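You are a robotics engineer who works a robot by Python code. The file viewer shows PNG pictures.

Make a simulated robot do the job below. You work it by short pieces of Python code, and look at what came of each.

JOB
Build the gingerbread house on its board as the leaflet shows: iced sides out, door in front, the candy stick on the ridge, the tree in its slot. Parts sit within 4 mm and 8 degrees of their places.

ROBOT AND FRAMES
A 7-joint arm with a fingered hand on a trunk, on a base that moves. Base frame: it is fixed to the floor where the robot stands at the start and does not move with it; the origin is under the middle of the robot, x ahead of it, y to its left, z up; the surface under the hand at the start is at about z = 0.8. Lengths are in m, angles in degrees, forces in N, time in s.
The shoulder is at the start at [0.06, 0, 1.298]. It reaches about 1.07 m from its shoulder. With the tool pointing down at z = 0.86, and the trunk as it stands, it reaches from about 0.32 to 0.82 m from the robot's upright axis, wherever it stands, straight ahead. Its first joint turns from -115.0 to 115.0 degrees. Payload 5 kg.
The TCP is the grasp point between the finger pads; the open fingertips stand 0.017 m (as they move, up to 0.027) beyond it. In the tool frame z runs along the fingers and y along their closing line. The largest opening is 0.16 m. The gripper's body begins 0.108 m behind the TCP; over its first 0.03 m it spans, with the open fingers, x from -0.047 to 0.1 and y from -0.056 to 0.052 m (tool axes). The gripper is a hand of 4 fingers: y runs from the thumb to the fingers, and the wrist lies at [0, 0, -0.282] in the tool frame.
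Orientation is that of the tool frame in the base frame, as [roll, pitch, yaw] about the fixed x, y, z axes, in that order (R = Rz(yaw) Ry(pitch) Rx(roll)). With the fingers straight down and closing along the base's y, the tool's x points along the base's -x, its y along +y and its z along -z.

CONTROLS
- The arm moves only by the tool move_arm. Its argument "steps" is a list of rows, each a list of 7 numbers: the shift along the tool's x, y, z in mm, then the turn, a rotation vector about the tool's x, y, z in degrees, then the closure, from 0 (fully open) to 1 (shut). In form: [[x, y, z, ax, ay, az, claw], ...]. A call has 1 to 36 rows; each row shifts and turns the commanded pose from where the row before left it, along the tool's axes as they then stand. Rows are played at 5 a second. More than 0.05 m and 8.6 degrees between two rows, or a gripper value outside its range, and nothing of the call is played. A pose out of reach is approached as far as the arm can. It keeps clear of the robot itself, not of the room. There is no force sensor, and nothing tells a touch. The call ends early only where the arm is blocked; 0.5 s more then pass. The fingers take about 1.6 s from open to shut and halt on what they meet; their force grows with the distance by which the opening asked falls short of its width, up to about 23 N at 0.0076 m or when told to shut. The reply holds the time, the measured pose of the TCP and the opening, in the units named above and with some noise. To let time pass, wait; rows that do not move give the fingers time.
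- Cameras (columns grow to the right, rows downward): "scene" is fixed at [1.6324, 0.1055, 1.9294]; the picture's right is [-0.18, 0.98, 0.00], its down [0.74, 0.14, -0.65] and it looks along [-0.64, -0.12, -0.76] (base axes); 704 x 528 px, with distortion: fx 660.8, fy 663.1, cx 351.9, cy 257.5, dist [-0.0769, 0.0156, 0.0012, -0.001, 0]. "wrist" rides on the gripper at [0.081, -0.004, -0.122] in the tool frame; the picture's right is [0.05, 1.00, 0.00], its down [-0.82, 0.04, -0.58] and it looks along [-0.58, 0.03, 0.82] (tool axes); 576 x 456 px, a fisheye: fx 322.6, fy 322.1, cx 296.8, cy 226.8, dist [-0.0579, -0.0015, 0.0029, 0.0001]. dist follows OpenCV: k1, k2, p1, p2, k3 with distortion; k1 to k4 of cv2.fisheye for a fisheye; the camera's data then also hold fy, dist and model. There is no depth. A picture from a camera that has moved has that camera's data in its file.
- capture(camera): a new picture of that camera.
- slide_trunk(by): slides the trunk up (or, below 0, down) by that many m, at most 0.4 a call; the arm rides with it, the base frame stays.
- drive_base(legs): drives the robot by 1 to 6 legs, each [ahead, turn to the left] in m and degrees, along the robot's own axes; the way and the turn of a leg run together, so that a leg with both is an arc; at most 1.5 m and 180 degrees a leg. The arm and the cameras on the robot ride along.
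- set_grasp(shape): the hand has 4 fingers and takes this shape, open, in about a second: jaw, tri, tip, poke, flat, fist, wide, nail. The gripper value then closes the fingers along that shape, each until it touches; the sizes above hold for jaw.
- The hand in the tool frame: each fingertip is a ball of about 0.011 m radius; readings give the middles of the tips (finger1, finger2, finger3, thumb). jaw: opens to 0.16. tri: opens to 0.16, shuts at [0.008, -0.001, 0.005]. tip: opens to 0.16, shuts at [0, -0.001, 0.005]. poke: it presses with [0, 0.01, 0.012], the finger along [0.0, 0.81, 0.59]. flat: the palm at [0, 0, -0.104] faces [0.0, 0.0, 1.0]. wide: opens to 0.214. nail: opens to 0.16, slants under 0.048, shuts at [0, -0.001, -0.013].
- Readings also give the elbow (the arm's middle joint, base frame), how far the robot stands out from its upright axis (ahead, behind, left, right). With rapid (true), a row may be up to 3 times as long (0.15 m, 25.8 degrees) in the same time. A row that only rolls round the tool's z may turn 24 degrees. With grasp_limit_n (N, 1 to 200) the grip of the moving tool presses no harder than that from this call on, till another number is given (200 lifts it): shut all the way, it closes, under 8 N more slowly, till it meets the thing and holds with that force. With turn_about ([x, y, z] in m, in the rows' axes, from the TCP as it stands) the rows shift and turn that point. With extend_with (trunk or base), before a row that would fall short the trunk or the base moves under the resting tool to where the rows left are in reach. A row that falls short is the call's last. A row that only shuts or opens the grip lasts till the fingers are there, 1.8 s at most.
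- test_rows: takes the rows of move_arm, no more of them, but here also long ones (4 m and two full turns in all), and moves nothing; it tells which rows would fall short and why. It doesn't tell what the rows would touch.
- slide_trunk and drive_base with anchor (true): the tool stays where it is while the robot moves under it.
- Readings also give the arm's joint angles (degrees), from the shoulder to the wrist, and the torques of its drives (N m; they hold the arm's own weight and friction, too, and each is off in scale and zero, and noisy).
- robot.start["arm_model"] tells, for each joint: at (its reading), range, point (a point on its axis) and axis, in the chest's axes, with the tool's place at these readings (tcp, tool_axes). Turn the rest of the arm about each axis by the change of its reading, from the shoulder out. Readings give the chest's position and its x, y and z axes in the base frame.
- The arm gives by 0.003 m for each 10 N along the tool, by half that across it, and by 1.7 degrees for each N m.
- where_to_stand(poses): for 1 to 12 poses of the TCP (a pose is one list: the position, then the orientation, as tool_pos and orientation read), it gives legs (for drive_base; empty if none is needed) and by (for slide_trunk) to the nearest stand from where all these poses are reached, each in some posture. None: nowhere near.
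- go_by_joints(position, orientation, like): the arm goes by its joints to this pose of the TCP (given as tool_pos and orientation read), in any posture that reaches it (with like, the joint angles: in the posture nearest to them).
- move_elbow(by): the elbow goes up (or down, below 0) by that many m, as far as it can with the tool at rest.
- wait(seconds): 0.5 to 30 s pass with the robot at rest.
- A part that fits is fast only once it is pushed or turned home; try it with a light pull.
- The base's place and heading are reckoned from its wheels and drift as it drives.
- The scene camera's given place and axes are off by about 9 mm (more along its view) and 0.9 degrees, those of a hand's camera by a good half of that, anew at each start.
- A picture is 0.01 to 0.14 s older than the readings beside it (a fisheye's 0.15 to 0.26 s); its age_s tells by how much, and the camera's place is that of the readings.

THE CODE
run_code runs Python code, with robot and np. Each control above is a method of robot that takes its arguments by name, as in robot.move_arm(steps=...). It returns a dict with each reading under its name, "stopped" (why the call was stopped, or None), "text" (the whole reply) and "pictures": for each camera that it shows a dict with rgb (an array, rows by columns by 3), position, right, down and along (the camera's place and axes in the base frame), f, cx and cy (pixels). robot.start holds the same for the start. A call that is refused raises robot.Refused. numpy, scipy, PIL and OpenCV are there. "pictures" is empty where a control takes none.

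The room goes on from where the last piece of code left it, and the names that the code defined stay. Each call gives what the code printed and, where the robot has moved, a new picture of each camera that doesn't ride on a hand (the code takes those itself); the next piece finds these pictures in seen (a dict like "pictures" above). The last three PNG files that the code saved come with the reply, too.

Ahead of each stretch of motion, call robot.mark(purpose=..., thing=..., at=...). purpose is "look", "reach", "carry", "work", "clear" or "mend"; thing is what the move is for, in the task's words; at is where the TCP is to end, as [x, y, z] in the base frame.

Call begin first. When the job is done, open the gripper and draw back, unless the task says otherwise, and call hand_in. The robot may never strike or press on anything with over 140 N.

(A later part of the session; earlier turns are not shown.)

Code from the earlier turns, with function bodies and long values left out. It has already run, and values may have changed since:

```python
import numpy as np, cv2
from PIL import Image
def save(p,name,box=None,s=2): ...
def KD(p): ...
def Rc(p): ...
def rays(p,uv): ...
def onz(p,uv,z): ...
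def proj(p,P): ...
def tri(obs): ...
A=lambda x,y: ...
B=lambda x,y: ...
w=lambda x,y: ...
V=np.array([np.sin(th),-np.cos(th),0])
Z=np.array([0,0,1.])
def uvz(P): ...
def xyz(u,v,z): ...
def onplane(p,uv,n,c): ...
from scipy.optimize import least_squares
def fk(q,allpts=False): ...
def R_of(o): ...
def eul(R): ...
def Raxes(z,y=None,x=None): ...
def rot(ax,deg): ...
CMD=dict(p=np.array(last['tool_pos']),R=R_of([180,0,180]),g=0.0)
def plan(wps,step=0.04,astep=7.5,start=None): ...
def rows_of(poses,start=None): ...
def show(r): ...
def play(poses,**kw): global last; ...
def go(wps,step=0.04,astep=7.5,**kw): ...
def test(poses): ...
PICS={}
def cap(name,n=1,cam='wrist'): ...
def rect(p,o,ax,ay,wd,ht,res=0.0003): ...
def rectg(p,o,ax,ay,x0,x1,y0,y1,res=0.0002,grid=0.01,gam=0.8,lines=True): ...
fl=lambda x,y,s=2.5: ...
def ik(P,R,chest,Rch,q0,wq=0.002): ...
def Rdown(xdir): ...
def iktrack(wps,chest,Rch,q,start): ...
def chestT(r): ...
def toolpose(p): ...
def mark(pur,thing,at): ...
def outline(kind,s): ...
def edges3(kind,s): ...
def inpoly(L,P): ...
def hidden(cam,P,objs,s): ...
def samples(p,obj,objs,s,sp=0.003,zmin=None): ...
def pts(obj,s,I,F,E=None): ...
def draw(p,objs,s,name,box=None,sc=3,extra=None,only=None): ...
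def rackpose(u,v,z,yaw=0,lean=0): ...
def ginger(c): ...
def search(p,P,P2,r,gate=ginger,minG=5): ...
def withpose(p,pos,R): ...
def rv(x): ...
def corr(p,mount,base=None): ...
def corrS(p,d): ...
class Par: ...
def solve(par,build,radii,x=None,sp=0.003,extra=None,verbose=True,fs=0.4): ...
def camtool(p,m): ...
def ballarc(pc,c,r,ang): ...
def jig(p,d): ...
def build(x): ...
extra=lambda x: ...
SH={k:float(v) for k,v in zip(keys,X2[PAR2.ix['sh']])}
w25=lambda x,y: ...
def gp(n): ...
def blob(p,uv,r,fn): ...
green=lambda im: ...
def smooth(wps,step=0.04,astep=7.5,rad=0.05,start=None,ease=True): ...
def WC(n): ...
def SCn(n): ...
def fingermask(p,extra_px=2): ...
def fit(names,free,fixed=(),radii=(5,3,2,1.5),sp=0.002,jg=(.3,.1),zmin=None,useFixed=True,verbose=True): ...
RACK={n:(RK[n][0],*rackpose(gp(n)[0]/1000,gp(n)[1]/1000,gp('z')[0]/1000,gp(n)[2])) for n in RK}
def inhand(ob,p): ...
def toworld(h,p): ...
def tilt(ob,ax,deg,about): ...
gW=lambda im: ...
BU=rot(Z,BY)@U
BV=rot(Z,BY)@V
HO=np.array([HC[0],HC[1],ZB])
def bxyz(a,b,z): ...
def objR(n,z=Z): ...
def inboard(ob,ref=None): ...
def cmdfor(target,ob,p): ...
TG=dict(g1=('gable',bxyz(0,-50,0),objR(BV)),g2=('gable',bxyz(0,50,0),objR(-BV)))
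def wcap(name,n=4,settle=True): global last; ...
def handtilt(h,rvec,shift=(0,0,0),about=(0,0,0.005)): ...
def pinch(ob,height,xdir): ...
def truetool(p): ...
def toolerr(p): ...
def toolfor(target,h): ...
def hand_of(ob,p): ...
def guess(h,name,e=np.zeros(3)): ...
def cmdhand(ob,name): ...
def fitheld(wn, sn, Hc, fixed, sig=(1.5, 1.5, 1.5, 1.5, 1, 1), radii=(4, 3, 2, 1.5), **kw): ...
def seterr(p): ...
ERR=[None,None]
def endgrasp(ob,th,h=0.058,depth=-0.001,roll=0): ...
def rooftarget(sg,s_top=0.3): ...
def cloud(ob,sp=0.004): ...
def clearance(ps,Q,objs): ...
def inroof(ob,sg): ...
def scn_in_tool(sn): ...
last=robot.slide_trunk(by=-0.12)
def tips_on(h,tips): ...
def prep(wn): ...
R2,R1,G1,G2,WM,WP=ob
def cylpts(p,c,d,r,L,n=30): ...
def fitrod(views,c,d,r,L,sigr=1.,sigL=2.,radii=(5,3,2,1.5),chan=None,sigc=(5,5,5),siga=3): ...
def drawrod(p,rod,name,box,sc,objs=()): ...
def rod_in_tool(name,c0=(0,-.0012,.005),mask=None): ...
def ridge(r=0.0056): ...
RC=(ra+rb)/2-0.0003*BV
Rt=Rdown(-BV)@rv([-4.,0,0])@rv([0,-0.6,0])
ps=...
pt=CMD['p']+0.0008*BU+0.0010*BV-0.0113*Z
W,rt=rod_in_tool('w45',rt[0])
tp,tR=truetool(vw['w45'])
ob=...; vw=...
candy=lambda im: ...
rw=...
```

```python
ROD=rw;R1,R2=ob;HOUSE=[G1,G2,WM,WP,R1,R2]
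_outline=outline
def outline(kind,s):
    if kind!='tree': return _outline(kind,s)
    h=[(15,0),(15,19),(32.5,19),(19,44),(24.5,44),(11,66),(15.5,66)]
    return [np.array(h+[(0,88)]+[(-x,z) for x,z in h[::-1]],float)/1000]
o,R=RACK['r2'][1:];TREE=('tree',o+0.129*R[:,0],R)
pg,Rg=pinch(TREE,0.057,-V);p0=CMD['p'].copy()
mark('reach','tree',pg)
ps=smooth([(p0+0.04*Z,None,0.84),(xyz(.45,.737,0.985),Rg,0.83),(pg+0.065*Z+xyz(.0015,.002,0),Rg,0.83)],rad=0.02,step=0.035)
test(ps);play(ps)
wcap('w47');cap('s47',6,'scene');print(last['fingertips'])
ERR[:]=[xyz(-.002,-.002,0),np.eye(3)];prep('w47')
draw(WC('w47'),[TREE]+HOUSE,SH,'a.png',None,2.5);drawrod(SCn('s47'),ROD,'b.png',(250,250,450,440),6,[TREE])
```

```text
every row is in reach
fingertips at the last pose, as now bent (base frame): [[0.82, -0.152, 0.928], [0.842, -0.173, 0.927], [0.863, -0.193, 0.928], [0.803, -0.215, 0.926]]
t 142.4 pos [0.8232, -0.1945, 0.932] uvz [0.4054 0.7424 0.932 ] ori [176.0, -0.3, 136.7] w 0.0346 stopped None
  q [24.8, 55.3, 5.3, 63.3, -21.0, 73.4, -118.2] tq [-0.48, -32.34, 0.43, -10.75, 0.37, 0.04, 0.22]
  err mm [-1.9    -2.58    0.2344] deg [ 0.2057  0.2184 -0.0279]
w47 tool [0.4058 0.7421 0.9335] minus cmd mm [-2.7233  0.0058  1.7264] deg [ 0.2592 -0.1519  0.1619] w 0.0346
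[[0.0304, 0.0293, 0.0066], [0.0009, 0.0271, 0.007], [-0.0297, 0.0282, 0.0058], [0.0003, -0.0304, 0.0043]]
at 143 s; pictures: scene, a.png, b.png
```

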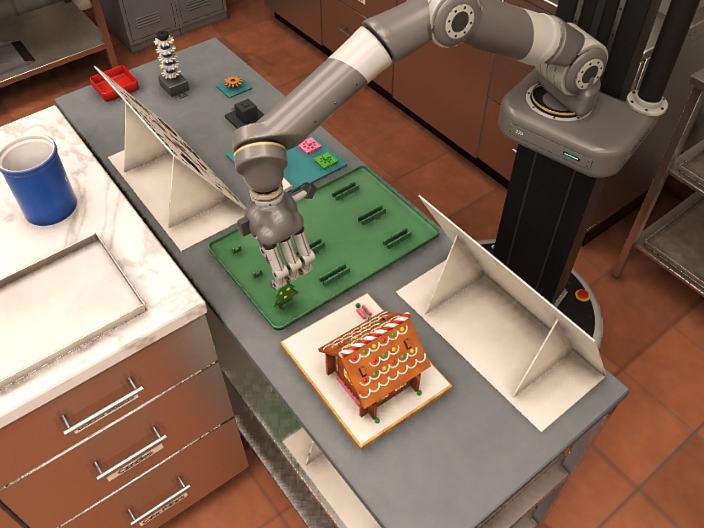

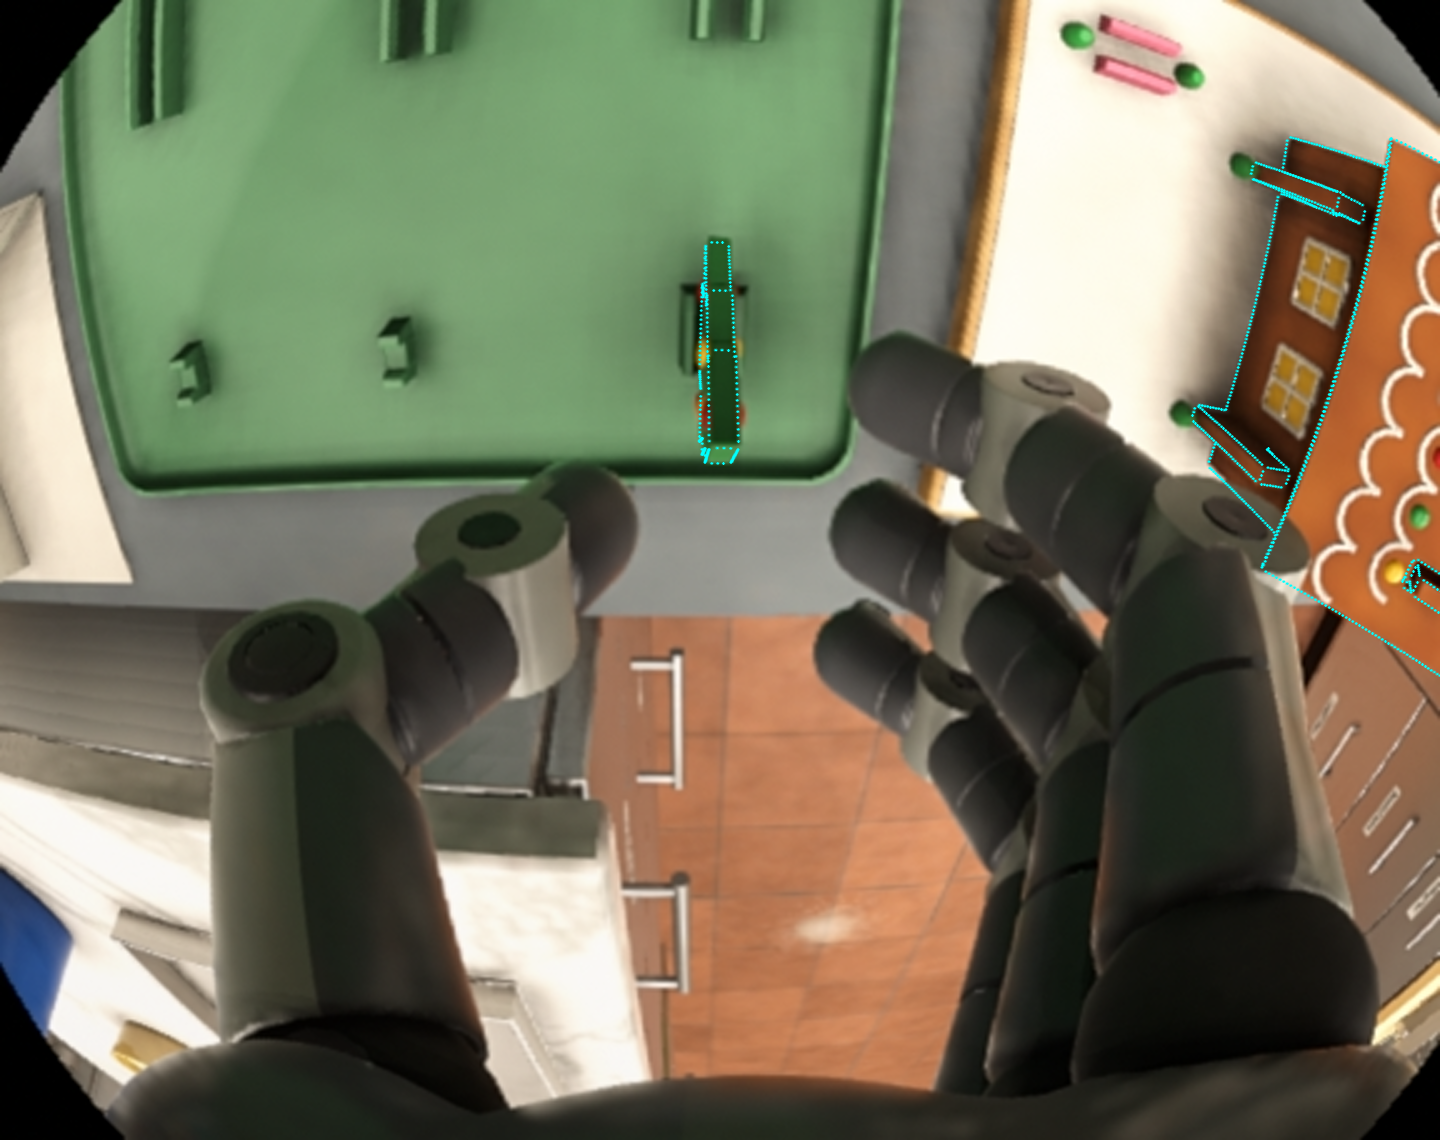

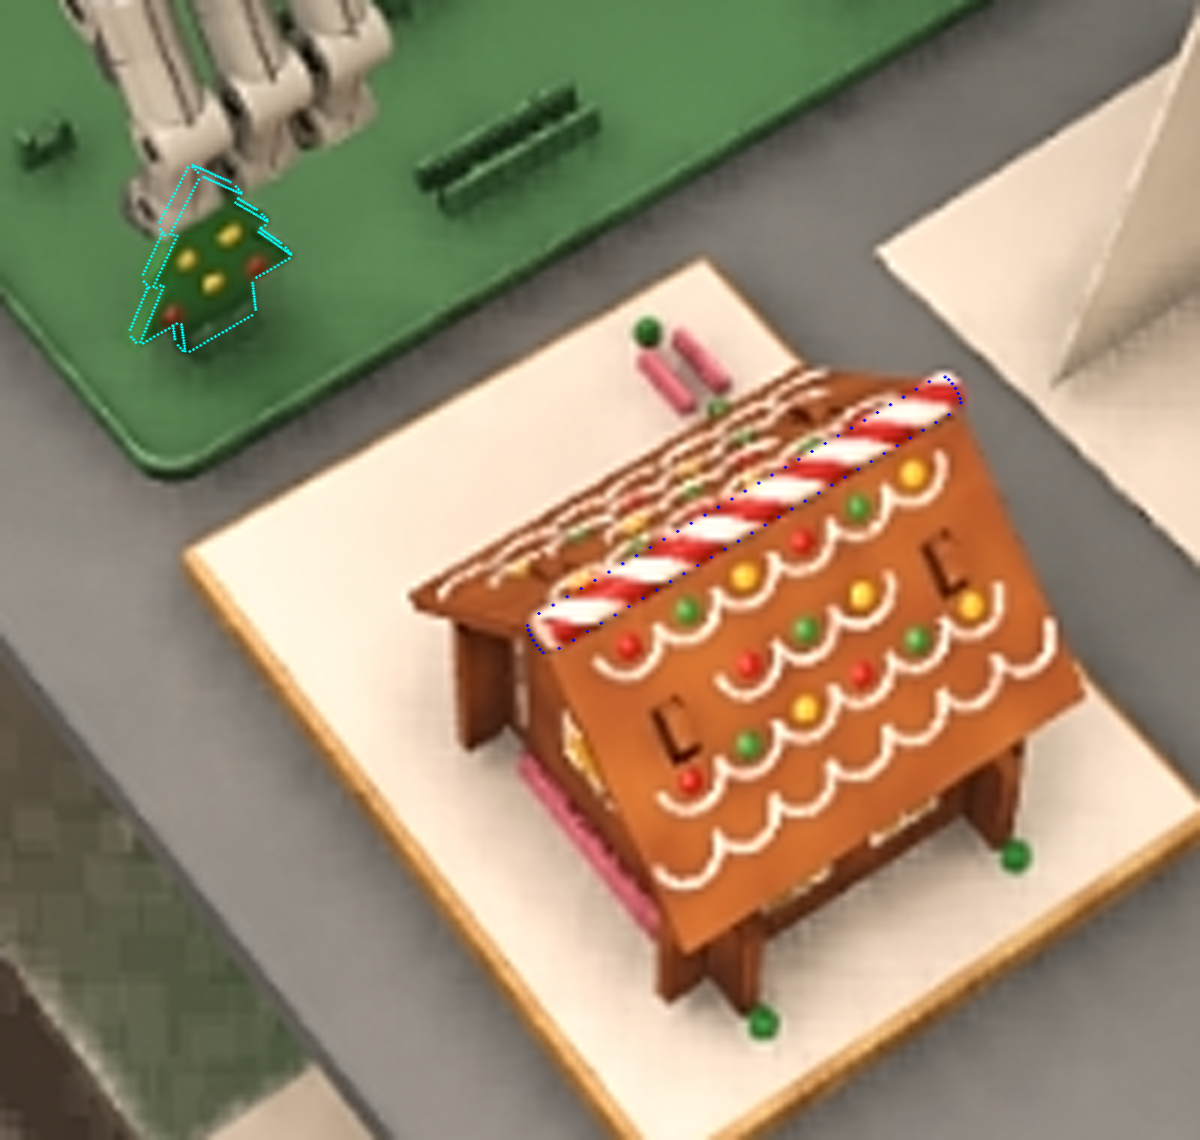

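```python
Hn=('tree',Rg.T@(TREE[1]-pg),Rg.T@TREE[2]);pc_=pg+xyz(.0023,.0012,-.0004)
mark('reach','tree',pc_)
go([(pc_+0.008*Z,Rg,0.865,0.025),(pc_,Rg,0.865),(None,None,1.0)],grasp_limit_n=12)
print(last['fingertips']);wcap('w48',settle=False)
TG['tree']=('tree',bxyz(-133.1,-75.0,0),objR(BV))
pt,Rt=toolfor(TG['tree'],Hn);pt=pt+xyz(.002,.001,-.0005);print(uvz(pt),eul(Rt))
ps=smooth([(CMD['p']+0.05*Z,None,1),(pt+0.06*Z-0.02*BU+0.01*BV,Rt,1),(pt+0.022*Z,Rt,1)],rad=0.02,step=0.03,astep=8)
print(clearance(ps,cloud(Hn),HOUSE),clearance(ps,np.array([[a,b,c] for a in (-.043,.043) for b,c in ((.011,.017),(.035,-.012),(.07,-.05))]),HOUSE));test(ps)
save(PICS['w48'],'a.png',(150,0,500,400),2.5)
```

```text
t 145.6 pos [0.8216, -0.1921, 0.8685] uvz [0.4061 0.7396 0.8685] ori [176.1, -0.2, 136.8] w 0.003 stopped None
  q [24.9, 60.2, 5.7, 64.1, -19.5, 66.5, -115.7] tq [-0.04, -31.88, 0.38, -10.64, 0.26, -0.02, 0.21]
  err mm [-3.4394 -1.3097  2.1344] deg [0.0641 0.2142 0.0723]
[[0.0294, 0.0072, 0.0049], [-0.0002, 0.0119, 0.0073], [-0.0302, 0.0075, 0.0052], [-0.0004, -0.0154, 0.0037]]
w48 tool [0.4062 0.7411 0.8692] minus cmd mm [-3.1586 -0.1732  2.8388] deg [ 0.1803 -0.148   0.0188] w 0.003
[0.5369 0.6327 0.8796] [176.       0.      44.6335]
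[174 173 165 153 140 127 115 103  92  81  71  61  52  43  33  30] [120 133 133 125 117 108  99  92  82  73  65  59  53  45  23  13]
every row is in reach
fingertips at the last pose, as now bent (base frame): [[0.854, -0.009, 0.898], [0.835, -0.033, 0.896], [0.811, -0.051, 0.898], [0.816, -0.014, 0.897]]
at 146 s; pictures: scene, a.png
```

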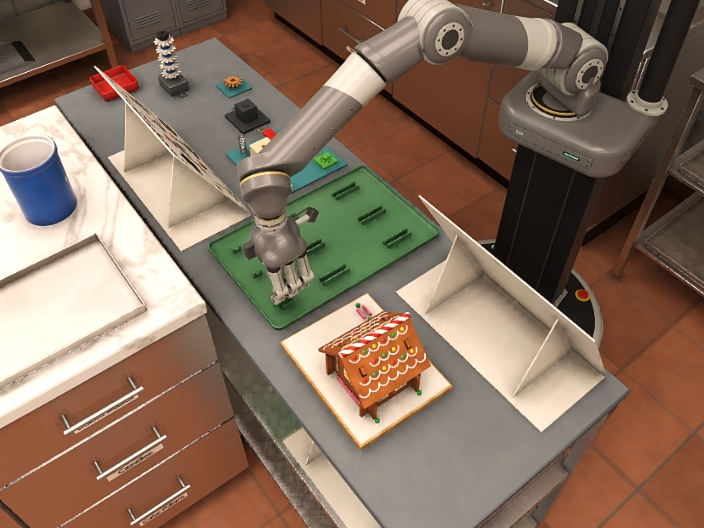

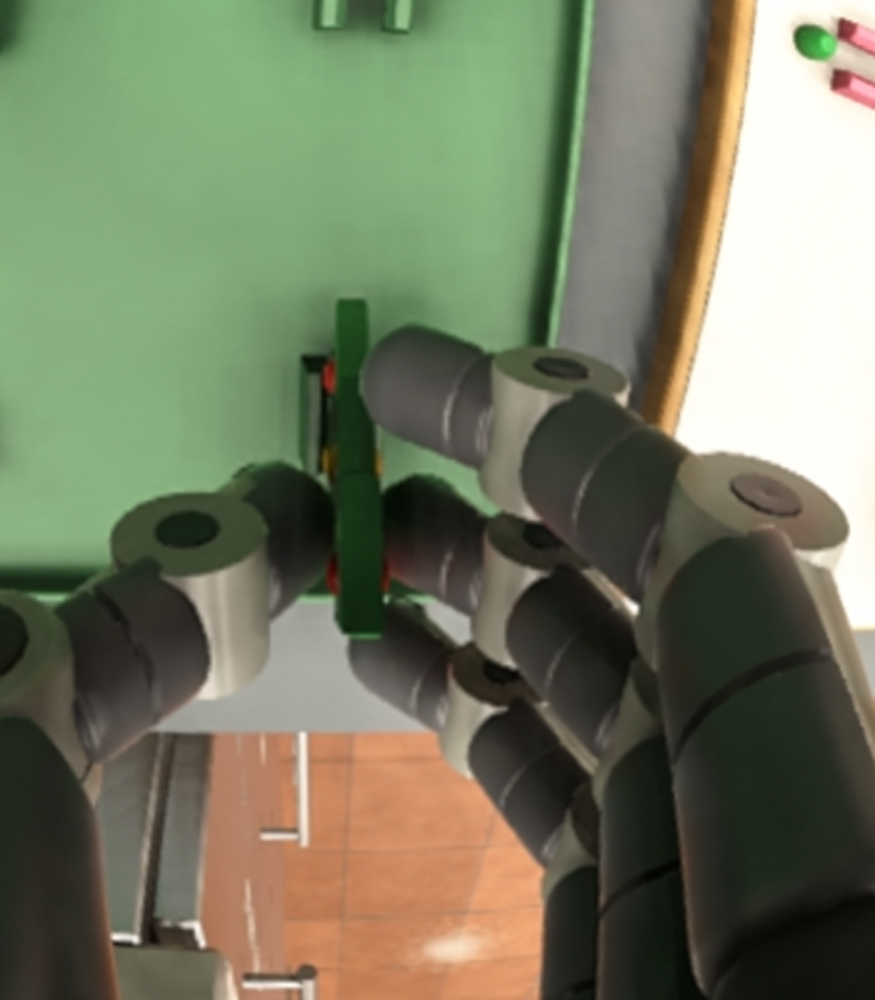

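```python
print(len(ps)); 
for q in ps[::max(1,len(ps)//12)]+[ps[-1]]:
    print(np.round(uvz(q[0]),4), q[2] if len(q)>2 else None)
print('CMD',np.round(uvz(CMD[0]),4) if isinstance(CMD,(list,tuple)) else CMD)
print(np.round(uvz(pt),4))
print(Hn)
print(TG['tree'])
import inspect
```

```text
16
[0.4094 0.7413 0.881 ] 1.0
[0.4103 0.7404 0.9075] 1.0
[0.4166 0.7346 0.9179] 1.0
[0.4256 0.7261 0.9199] 1.0
[0.4347 0.7176 0.9219] 1.0
[0.4438 0.7092 0.9238] 1.0
[0.4529 0.7007 0.9258] 1.0
[0.4619 0.6922 0.9278] 1.0
[0.471  0.6838 0.9297] 1.0
[0.4801 0.6753 0.9317] 1.0
[0.4892 0.6668 0.9337] 1.0
[0.4983 0.6584 0.9356] 1.0
[0.5073 0.6499 0.9376] 1.0
[0.5173 0.642  0.9343] 1.0
[0.5301 0.6356 0.9142] 1.0
[0.5369 0.6327 0.9016] 1.0
[0.5369 0.6327 0.9016] 1.0
CMD {'p': array([ 0.825 , -0.1908,  0.8664]), 'R': array([[-0.7281,  0.6838,  0.0478],
       [ 0.6855,  0.7263,  0.0508],
       [ 0.    ,  0.0698, -0.9976]]), 'g': 1.0}
[0.5369 0.6327 0.8796]
('tree', array([-0.    , -0.0052,  0.0619]), array([[-1.    , -0.    ,  0.    ],
       [-0.    ,  0.9976,  0.0698],
       [-0.    ,  0.0698, -0.9976]]))
('tree', array([ 0.8268, -0.0236,  0.818 ]), array([[-0.7116,  0.7026,  0.    ],
       [-0.7026, -0.7116,  0.    ],
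       [ 0.    ,  0.    ,  1.    ]]))
at 146 s; pictures: none, as the robot has not moved
```

```python
mark('carry','tree',pt); play(ps)
wcap('w49'); cap('s49',4,'scene')
prep('w49')
g=guess(Hn,'w49'); print(inboard(g,TG['tree']) if True else '')
draw(WC('w49'),[g]+list(HOUSE),SH,'w49.png',None,2)
s=SCn('s49'); c=proj(s,np.array([TG['tree'][1]+[0,0,.05]]))[0]; print(c)
bx=(int(c[0]-80),int(c[1]-70),int(c[0]+80),int(c[1]+70))
draw(s,[g]+list(HOUSE),SH,'s49.png',bx,6)
Image.fromarray(cv2.resize(PICS['w49']['rgb'],None,fx=2,fy=2,interpolation=cv2.INTER_CUBIC)).save('w49r.png')
```

```text
t 149.2 pos [0.8276, -0.0247, 0.9018] uvz [0.5346 0.6322 0.9018] ori [175.9, 0.2, 44.8] w 0.0002 stopped None
  q [-4.3, 40.6, -17.3, 99.5, 5.5, 44.6, -17.7] tq [0.73, -25.93, -3.55, -8.99, 0.23, -0.11, 0.16]
  err mm [-1.8919 -1.3635  0.2285] deg [-0.2118  0.0718  0.1667]
w49 tool [0.5341 0.6304 0.9031] minus cmd mm [-2.8317 -2.2643  1.4871] deg [-0.0789 -0.1824  0.2254] w 0.0002
at [-131.   -74.1   21.5] off [ 2.1  0.9 21.5] turn [ 0.  0. -0.]
[363.7758 297.863 ]
at 150 s; pictures: scene, w49.png, s49.png, w49r.png
```

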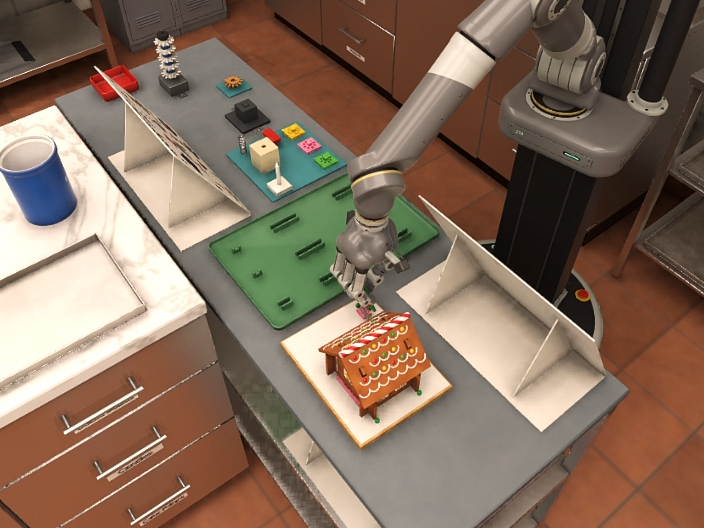

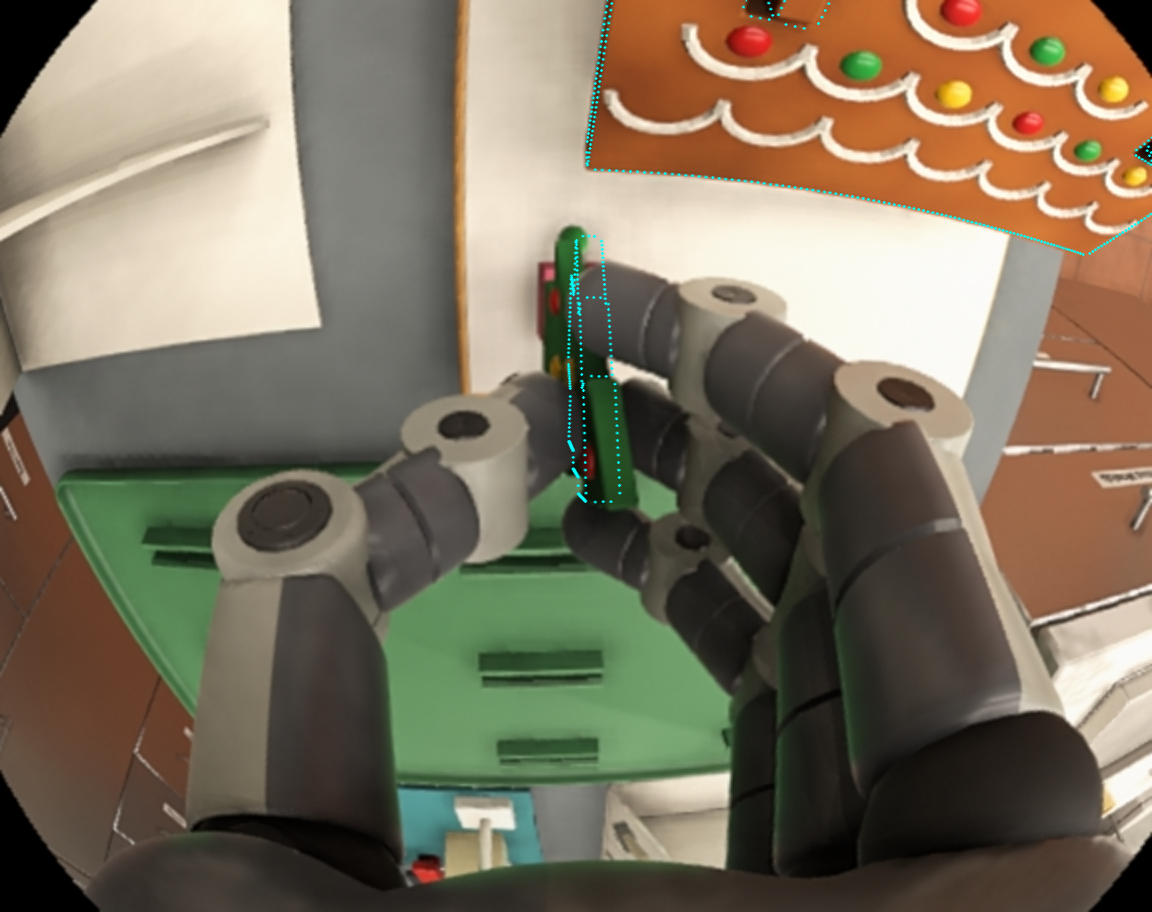

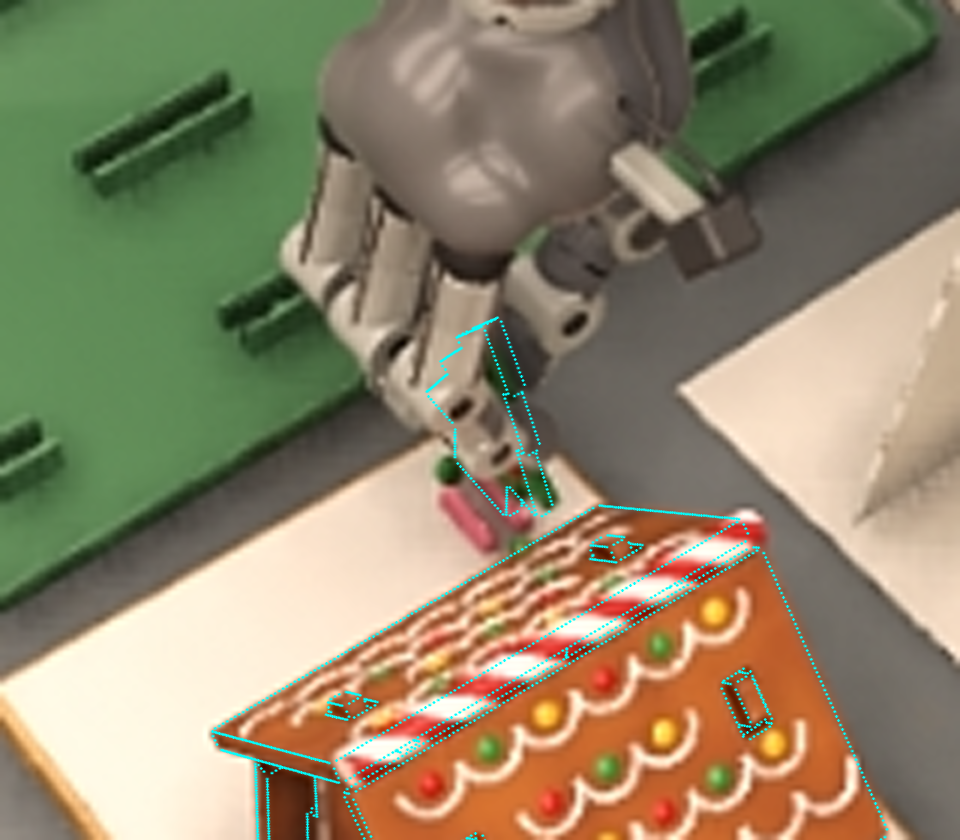

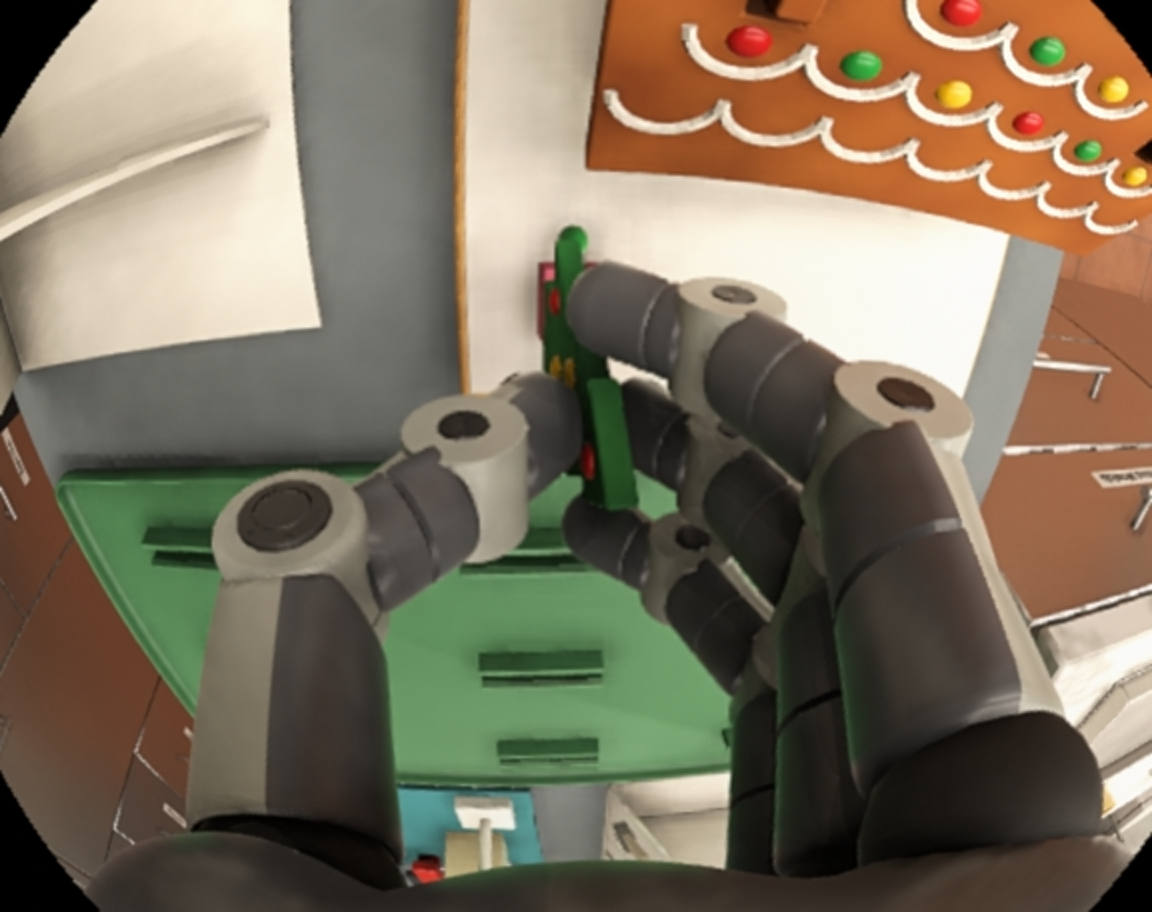

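```python
print(SH)
print({k:last[k] for k in last if k not in('text','pictures')})
def crop(n,box,sc,gam=1.0):
    im=PICS[n]['rgb'][box[1]:box[3],box[0]:box[2]].astype(np.float32)/255
    im=(np.clip(im,0,1)**gam*255).astype(np.uint8)
    return cv2.resize(im,None,fx=sc,fy=sc,interpolation=cv2.INTER_CUBIC)
Image.fromarray(np.hstack([crop('w48',(250,100,340,270),6,.6),crop('w49',(250,100,340,270),6,.6)])).save('a.png')
Image.fromarray(crop('s49',(340,270,400,330),16,.7)).save('b.png')
```

```text
{'T': 6.566514264461547, 'gW': 74.3166315981747, 'gB': 50.04224813073736, 'gO': 60.03102963233858, 'gh0': 31.204611534392566, 'gh1': 48.22961596840171, 'gH': 133.38737920544804, 'ps': 39.1, 'pw': 14.6, 'pl': 12.0, 'wL': 69.44089001549135, 'wH': 68.77042530369721, 'wS': 50.40341628456911, 'wsw': 8.63504885486942, 'wd': 34.870958119703445, 'rL': 75.35940869576119, 'rH': 98.8, 'rS': 49.811258895254475, 'rhw': 11.014906000701123, 'rh0': 29.4, 'rh1': 49.3}
{'stopped': None, 'time_s': 149.7, 'tool_pos': [0.8274, -0.0248, 0.9019], 'orientation': [175.9, 0.1, 44.9], 'width': 0.0002, 'shape': 'wide', 'fingertips': [[0.0299, 0.0036, 0.0043], [0.0001, 0.0128, 0.0082], [-0.0299, 0.0052, 0.0039], [0.0, -0.0131, 0.0029]], 'joint angles': [-4.2, 40.5, -17.3, 99.5, 5.5, 44.6, -17.9], 'joint torques': [0.32, -26.04, -3.72, -9.38, 0.2, -0.04, 0.14], 'elbow': [0.62, 0.2135, 1.4465], 'trunk travel left (down, up)': [-0.787, 0.203], 'robot x, y, heading': [0.3195, 0.3725, -29.6], 'stands out': [0.703, 0.302, 0.345, 0.345], 'chest position': [0.32, 0.3716, 1.1787], 'chest axes': [[0.8702, -0.4927, -0.0001], [0.4927, 0.8702, 0.0], [0.0001, 0.0, 1.0]]}
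at 150 s; pictures: a.png, b.png
```

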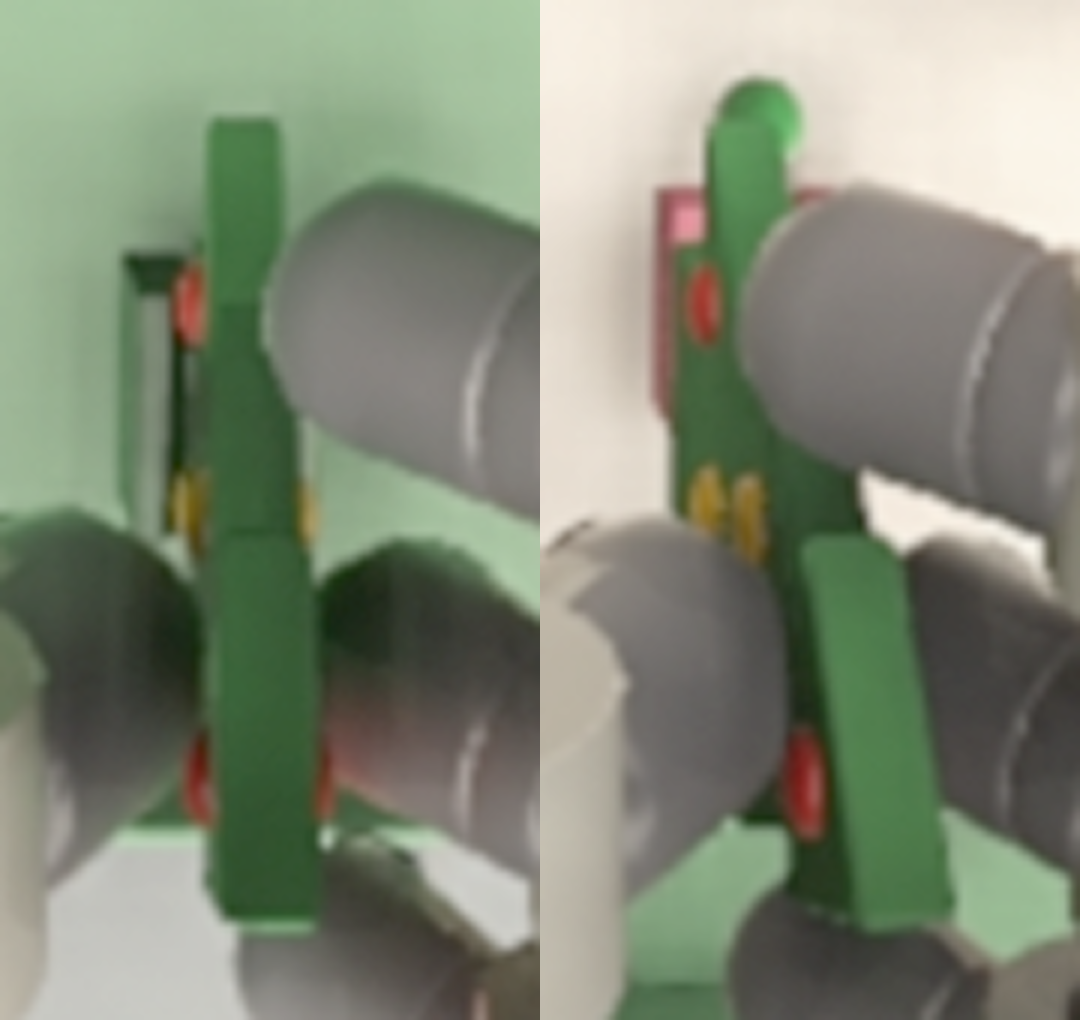

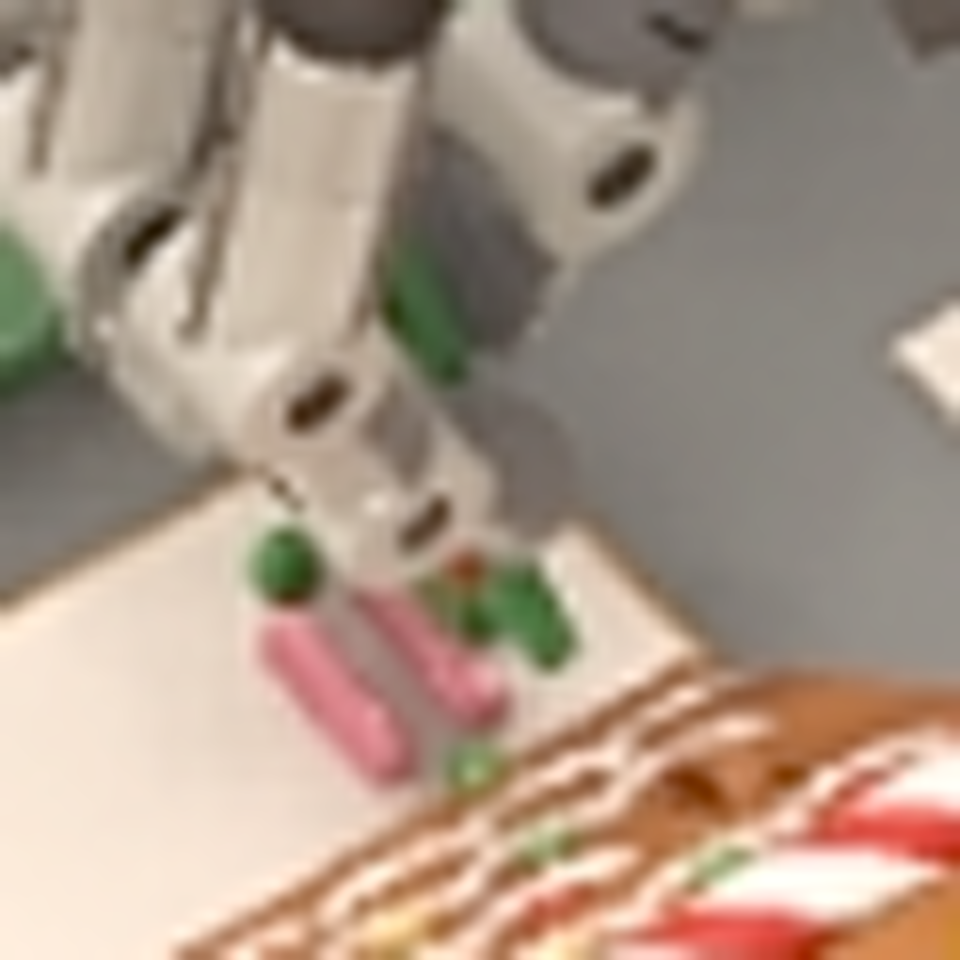

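```python
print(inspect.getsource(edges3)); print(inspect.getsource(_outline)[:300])
print('tips48',PICS['w48']['tips'],'tips49',PICS['w49']['tips'])
# camera from house edges
_,vv=fit(['w49','s49'],[],HOUSE,radii=(3,2,1.5),jg=(1.2,.25))
w=vv['w49'];s=vv['s49'];toolerr(w)
tp,tR=truetool(w)
def px(x,y,off=540): return np.array([250+((x-off)+.5)/6-.5,100+(y+.5)/6-.5])
T=SH['T']/1000
# part axes: x = -tool x, y ~ tool y
obs=[((0,-T/2,.088),px(862,925)),((0,T/2,.088),px(957,920)),((-.0155,-T/2,.066),px(803,540)),((-.0155,T/2,.066),px(897,540)),
     ((-.0325,-T/2,.019),px(710,120)),((-.0325,T/2,.019),px(779,120)),((-.015,-T/2,0),px(674,245))]
g0=(Hn[0],tp+tR@Hn[1],tR@Hn[2]);cen=np.array([0,0,.057])
def mk(d):
    R1=g0[2]@rv(d[3:]);return ('tree',g0[1]+g0[2]@(cen+d[:3]/1000)-R1@cen,R1)
def res(d):
    o=mk(d);P=np.array([q[0] for q in obs])@o[2].T+o[1]
    return np.r_[(proj(w,P)-np.array([q[1] for q in obs])).ravel()/0.7,d/np.array([1.5,2,1.5,15,2,3])]
r=least_squares(res,np.zeros(6));print(r.x.round(2),res(r.x).round(1))
o=mk(r.x);inb=inboard(o,TG['tree']);print(inb)
# slot points
ex=np.array([bxyz(a,-75+b,z) for a in np.arange(-150,-115,1.) for b in (-4.2,4.2) for z in (8,)]+[bxyz(-155.6,-75,4.4),bxyz(-110.6,-75,4.4)])
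draw(w,[o],SH,'a.png',(240,100,350,270),6,ex)
draw(s,[o],SH,'b.png',(340,270,400,330),16,ex)
```

```text
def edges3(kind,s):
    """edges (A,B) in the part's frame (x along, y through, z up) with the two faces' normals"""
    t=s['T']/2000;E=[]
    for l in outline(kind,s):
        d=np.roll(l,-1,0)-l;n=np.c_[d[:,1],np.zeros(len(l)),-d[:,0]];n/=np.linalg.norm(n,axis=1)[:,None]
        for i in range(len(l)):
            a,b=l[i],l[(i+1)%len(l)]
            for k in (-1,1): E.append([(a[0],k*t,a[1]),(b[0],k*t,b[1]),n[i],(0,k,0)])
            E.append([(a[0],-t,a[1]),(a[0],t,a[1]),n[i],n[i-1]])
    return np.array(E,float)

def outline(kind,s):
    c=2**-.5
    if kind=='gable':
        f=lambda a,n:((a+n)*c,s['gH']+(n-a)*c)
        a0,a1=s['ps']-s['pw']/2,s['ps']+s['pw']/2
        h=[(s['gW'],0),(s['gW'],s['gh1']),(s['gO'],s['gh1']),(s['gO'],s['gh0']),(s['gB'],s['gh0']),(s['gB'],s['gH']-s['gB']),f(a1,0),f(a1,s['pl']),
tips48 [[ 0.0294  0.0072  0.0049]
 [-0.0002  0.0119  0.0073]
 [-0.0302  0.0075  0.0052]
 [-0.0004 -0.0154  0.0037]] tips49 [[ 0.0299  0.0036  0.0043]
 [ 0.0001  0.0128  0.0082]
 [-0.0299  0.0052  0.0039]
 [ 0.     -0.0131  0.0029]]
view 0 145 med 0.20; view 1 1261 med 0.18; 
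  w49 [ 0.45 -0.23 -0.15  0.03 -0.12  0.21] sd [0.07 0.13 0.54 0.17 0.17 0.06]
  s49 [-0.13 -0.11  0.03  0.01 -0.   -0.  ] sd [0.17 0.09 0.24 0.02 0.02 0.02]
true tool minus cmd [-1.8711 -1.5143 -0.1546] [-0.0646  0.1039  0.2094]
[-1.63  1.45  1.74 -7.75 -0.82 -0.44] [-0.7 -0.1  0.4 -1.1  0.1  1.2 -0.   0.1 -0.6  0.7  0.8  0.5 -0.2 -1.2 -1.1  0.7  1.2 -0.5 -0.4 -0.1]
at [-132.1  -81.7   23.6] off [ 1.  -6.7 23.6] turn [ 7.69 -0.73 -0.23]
at 150 s; pictures: a.png, b.png
```

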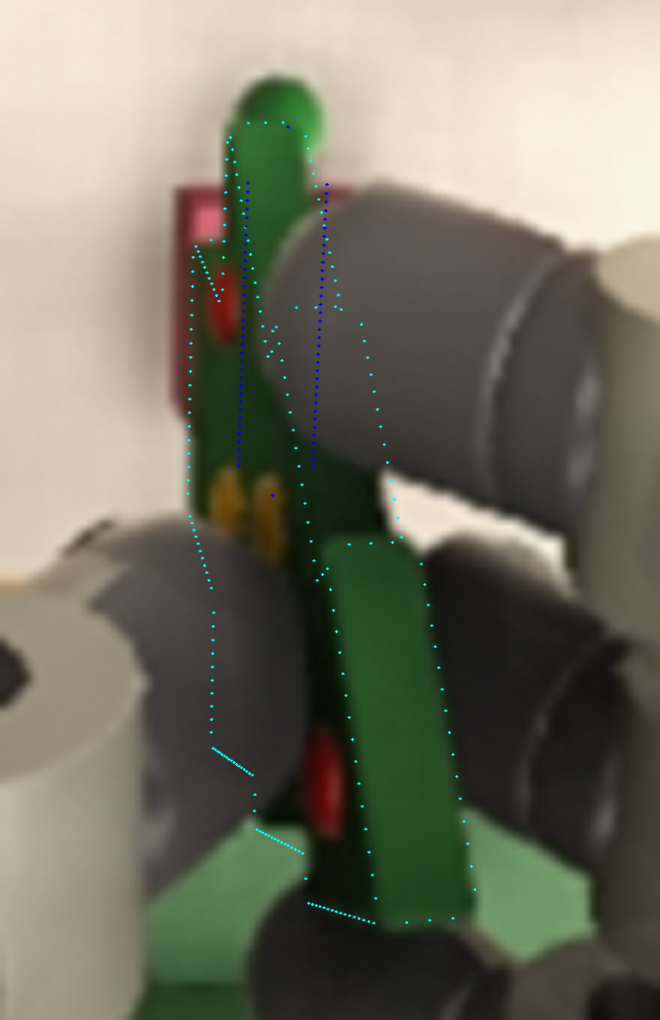

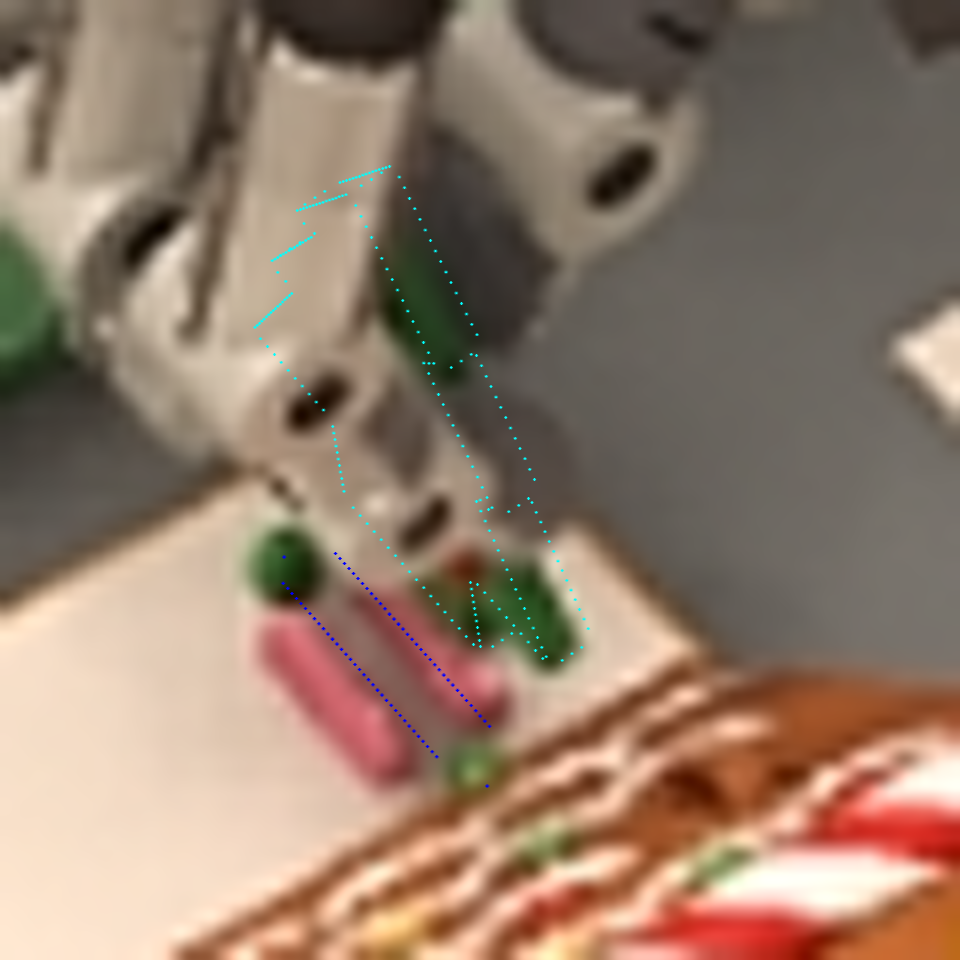

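```python
M=np.c_[BU,BV,Z]
B=lambda P:np.round((np.array(P)-HO)@M*1000,1)
cw=lambda x,y:np.array([240+(x+.5)/6-.5,100+(y+.5)/6-.5])
cs=lambda x,y:np.array([340+(x+.5)/16-.5,270+(y+.5)/16-.5])
for z in (3,4.4,6):
    print('z',z,'gum+ w',B(onz(w,cw(281,119),.818+z/1000)),'s',B(onz(s,cs(475,768),.818+z/1000)),'gum- s',B(onz(s,cs(286,567),.818+z/1000)))
for z in (0,4,8,10):
    print('z',z,'rail corner w',B(onz(w,cw(176,188),.818+z/1000)),B(onz(w,cw(172,410),.818+z/1000)),'top',B(onz(w,cw(190,205),.818+z/1000)), 'right end',B(onz(w,cw(352,189),.818+z/1000)))
    print('   s rail+V',B(onz(s,cs(285,635),.818+z/1000)),B(onz(s,cs(395,752),.818+z/1000)),' rail-V',B(onz(s,cs(485,693),.818+z/1000)))
print([k for k in PICS])
```

```text
z 3 gum+ w [[-110.2  -75.7    3. ]] s [[-114.5  -76.     3. ]] gum- s [[-154.9  -74.9    3. ]]
z 4.4 gum+ w [[-109.8  -75.8    4.4]] s [[-113.7  -75.4    4.4]] gum- s [[-154.   -74.2    4.4]]
z 6 gum+ w [[-109.3  -75.8    6. ]] s [[-112.8  -74.7    6. ]] gum- s [[-153.1  -73.5    6. ]]
z 0 rail corner w [[-119.3  -86.8    0. ]] [[-146.8  -86.8    0. ]] top [[-121.4  -85.2    0. ]] right end [[-119.1  -67.3    0. ]]
   s rail+V [[-147.8  -69.6    0. ]] [[-124.3  -70.4    0. ]]  rail-V [[-125.1  -85.5    0. ]]
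z 4 rail corner w [[-118.   -86.8    4. ]] [[-144.9  -86.8    4. ]] top [[-120.   -85.2    4. ]] right end [[-117.8  -67.7    4. ]]
   s rail+V [[-145.4  -67.9    4. ]] [[-121.9  -68.6    4. ]]  rail-V [[-122.8  -83.7    4. ]]
z 8 rail corner w [[-116.7  -86.8    8. ]] [[-143.1  -86.8    8. ]] top [[-118.7  -85.2    8. ]] right end [[-116.5  -68.1    8. ]]
   s rail+V [[-143.   -66.2    8. ]] [[-119.6  -66.9    8. ]]  rail-V [[-120.5  -81.9    8. ]]
z 10 rail corner w [[-116.1  -86.7   10. ]] [[-142.2  -86.8   10. ]] top [[-118.   -85.2   10. ]] right end [[-115.8  -68.2   10. ]]
   s rail+V [[-141.8  -65.3   10. ]] [[-118.5  -66.    10. ]]  rail-V [[-119.3  -81.    10. ]]
['s0', 'w0', 'w1', 'w2', 's2', 'w3', 's3', 'w4', 's4', 'w5', 's5', 'w6', 's6', 'w6b', 'w7', 'w8', 's8', 'w9', 's9', 'w10', 's10', 'w11', 's11', 'w12', 'w13', 's13', 'w14', 's14', 'w15', 's15', 'w16', 's16', 'w17', 'w18', 's18', 'w19', 's19', 'w20', 's20', 'w21', 's21', 'w22', 'w23', 's23', 'w24', 's24', 'w25', 's25', 'w26', 's26', 'w27', 'w28', 's28', 'w29', 's29', 'w30', 's30', 'w31', 's31', 'w32', 's32', 'w33', 's33', 'w34', 's34', 'w35', 's35', 'w36', 's36', 'w37', 's37', 'w38', 's38', 'w39', 's39', 'w40', 's40', 'w41', 'w42', 'w43', 'w44', 's44', 'w45', 's45', 'w46', 's46', 'w47', 's47', 'w48', 'w49', 's49']
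at 150 s; pictures: none, as the robot has not moved
```

```python
C0=bxyz(-132.3,-75.8,4)
tiles=[]
for n in PICS:
    if n[0]!='w': continue
    try: p=WC(n)
    except Exception as e: continue
    d=C0-np.array(p['position'])
    if d@p['along']<0.02: continue
    uv=proj(p,C0[None])[0]
    if 15<uv[0]<560 and 15<uv[1]<440 and np.linalg.norm(d)<0.36:
        r=int(0.035*322/np.linalg.norm(d));x,y=int(uv[0]),int(uv[1])
        im=np.pad(p['rgb'],((80,80),(80,80),(0,0)))[y+80-r:y+80+r,x+80-r:x+80+r]
        im=cv2.resize(im,(190,190),interpolation=cv2.INTER_CUBIC);cv2.putText(im,n+' %.2f'%np.linalg.norm(d),(2,14),0,.5,(0,0,255),1);tiles.append(im)
print(len(tiles))
while len(tiles)%6: tiles.append(np.zeros((190,190,3),np.uint8))
Image.fromarray(np.vstack([np.hstack(tiles[i:i+6]) for i in range(0,len(tiles),6)])).save('a.png')
```

```text
26
at 150 s; pictures: a.png
```

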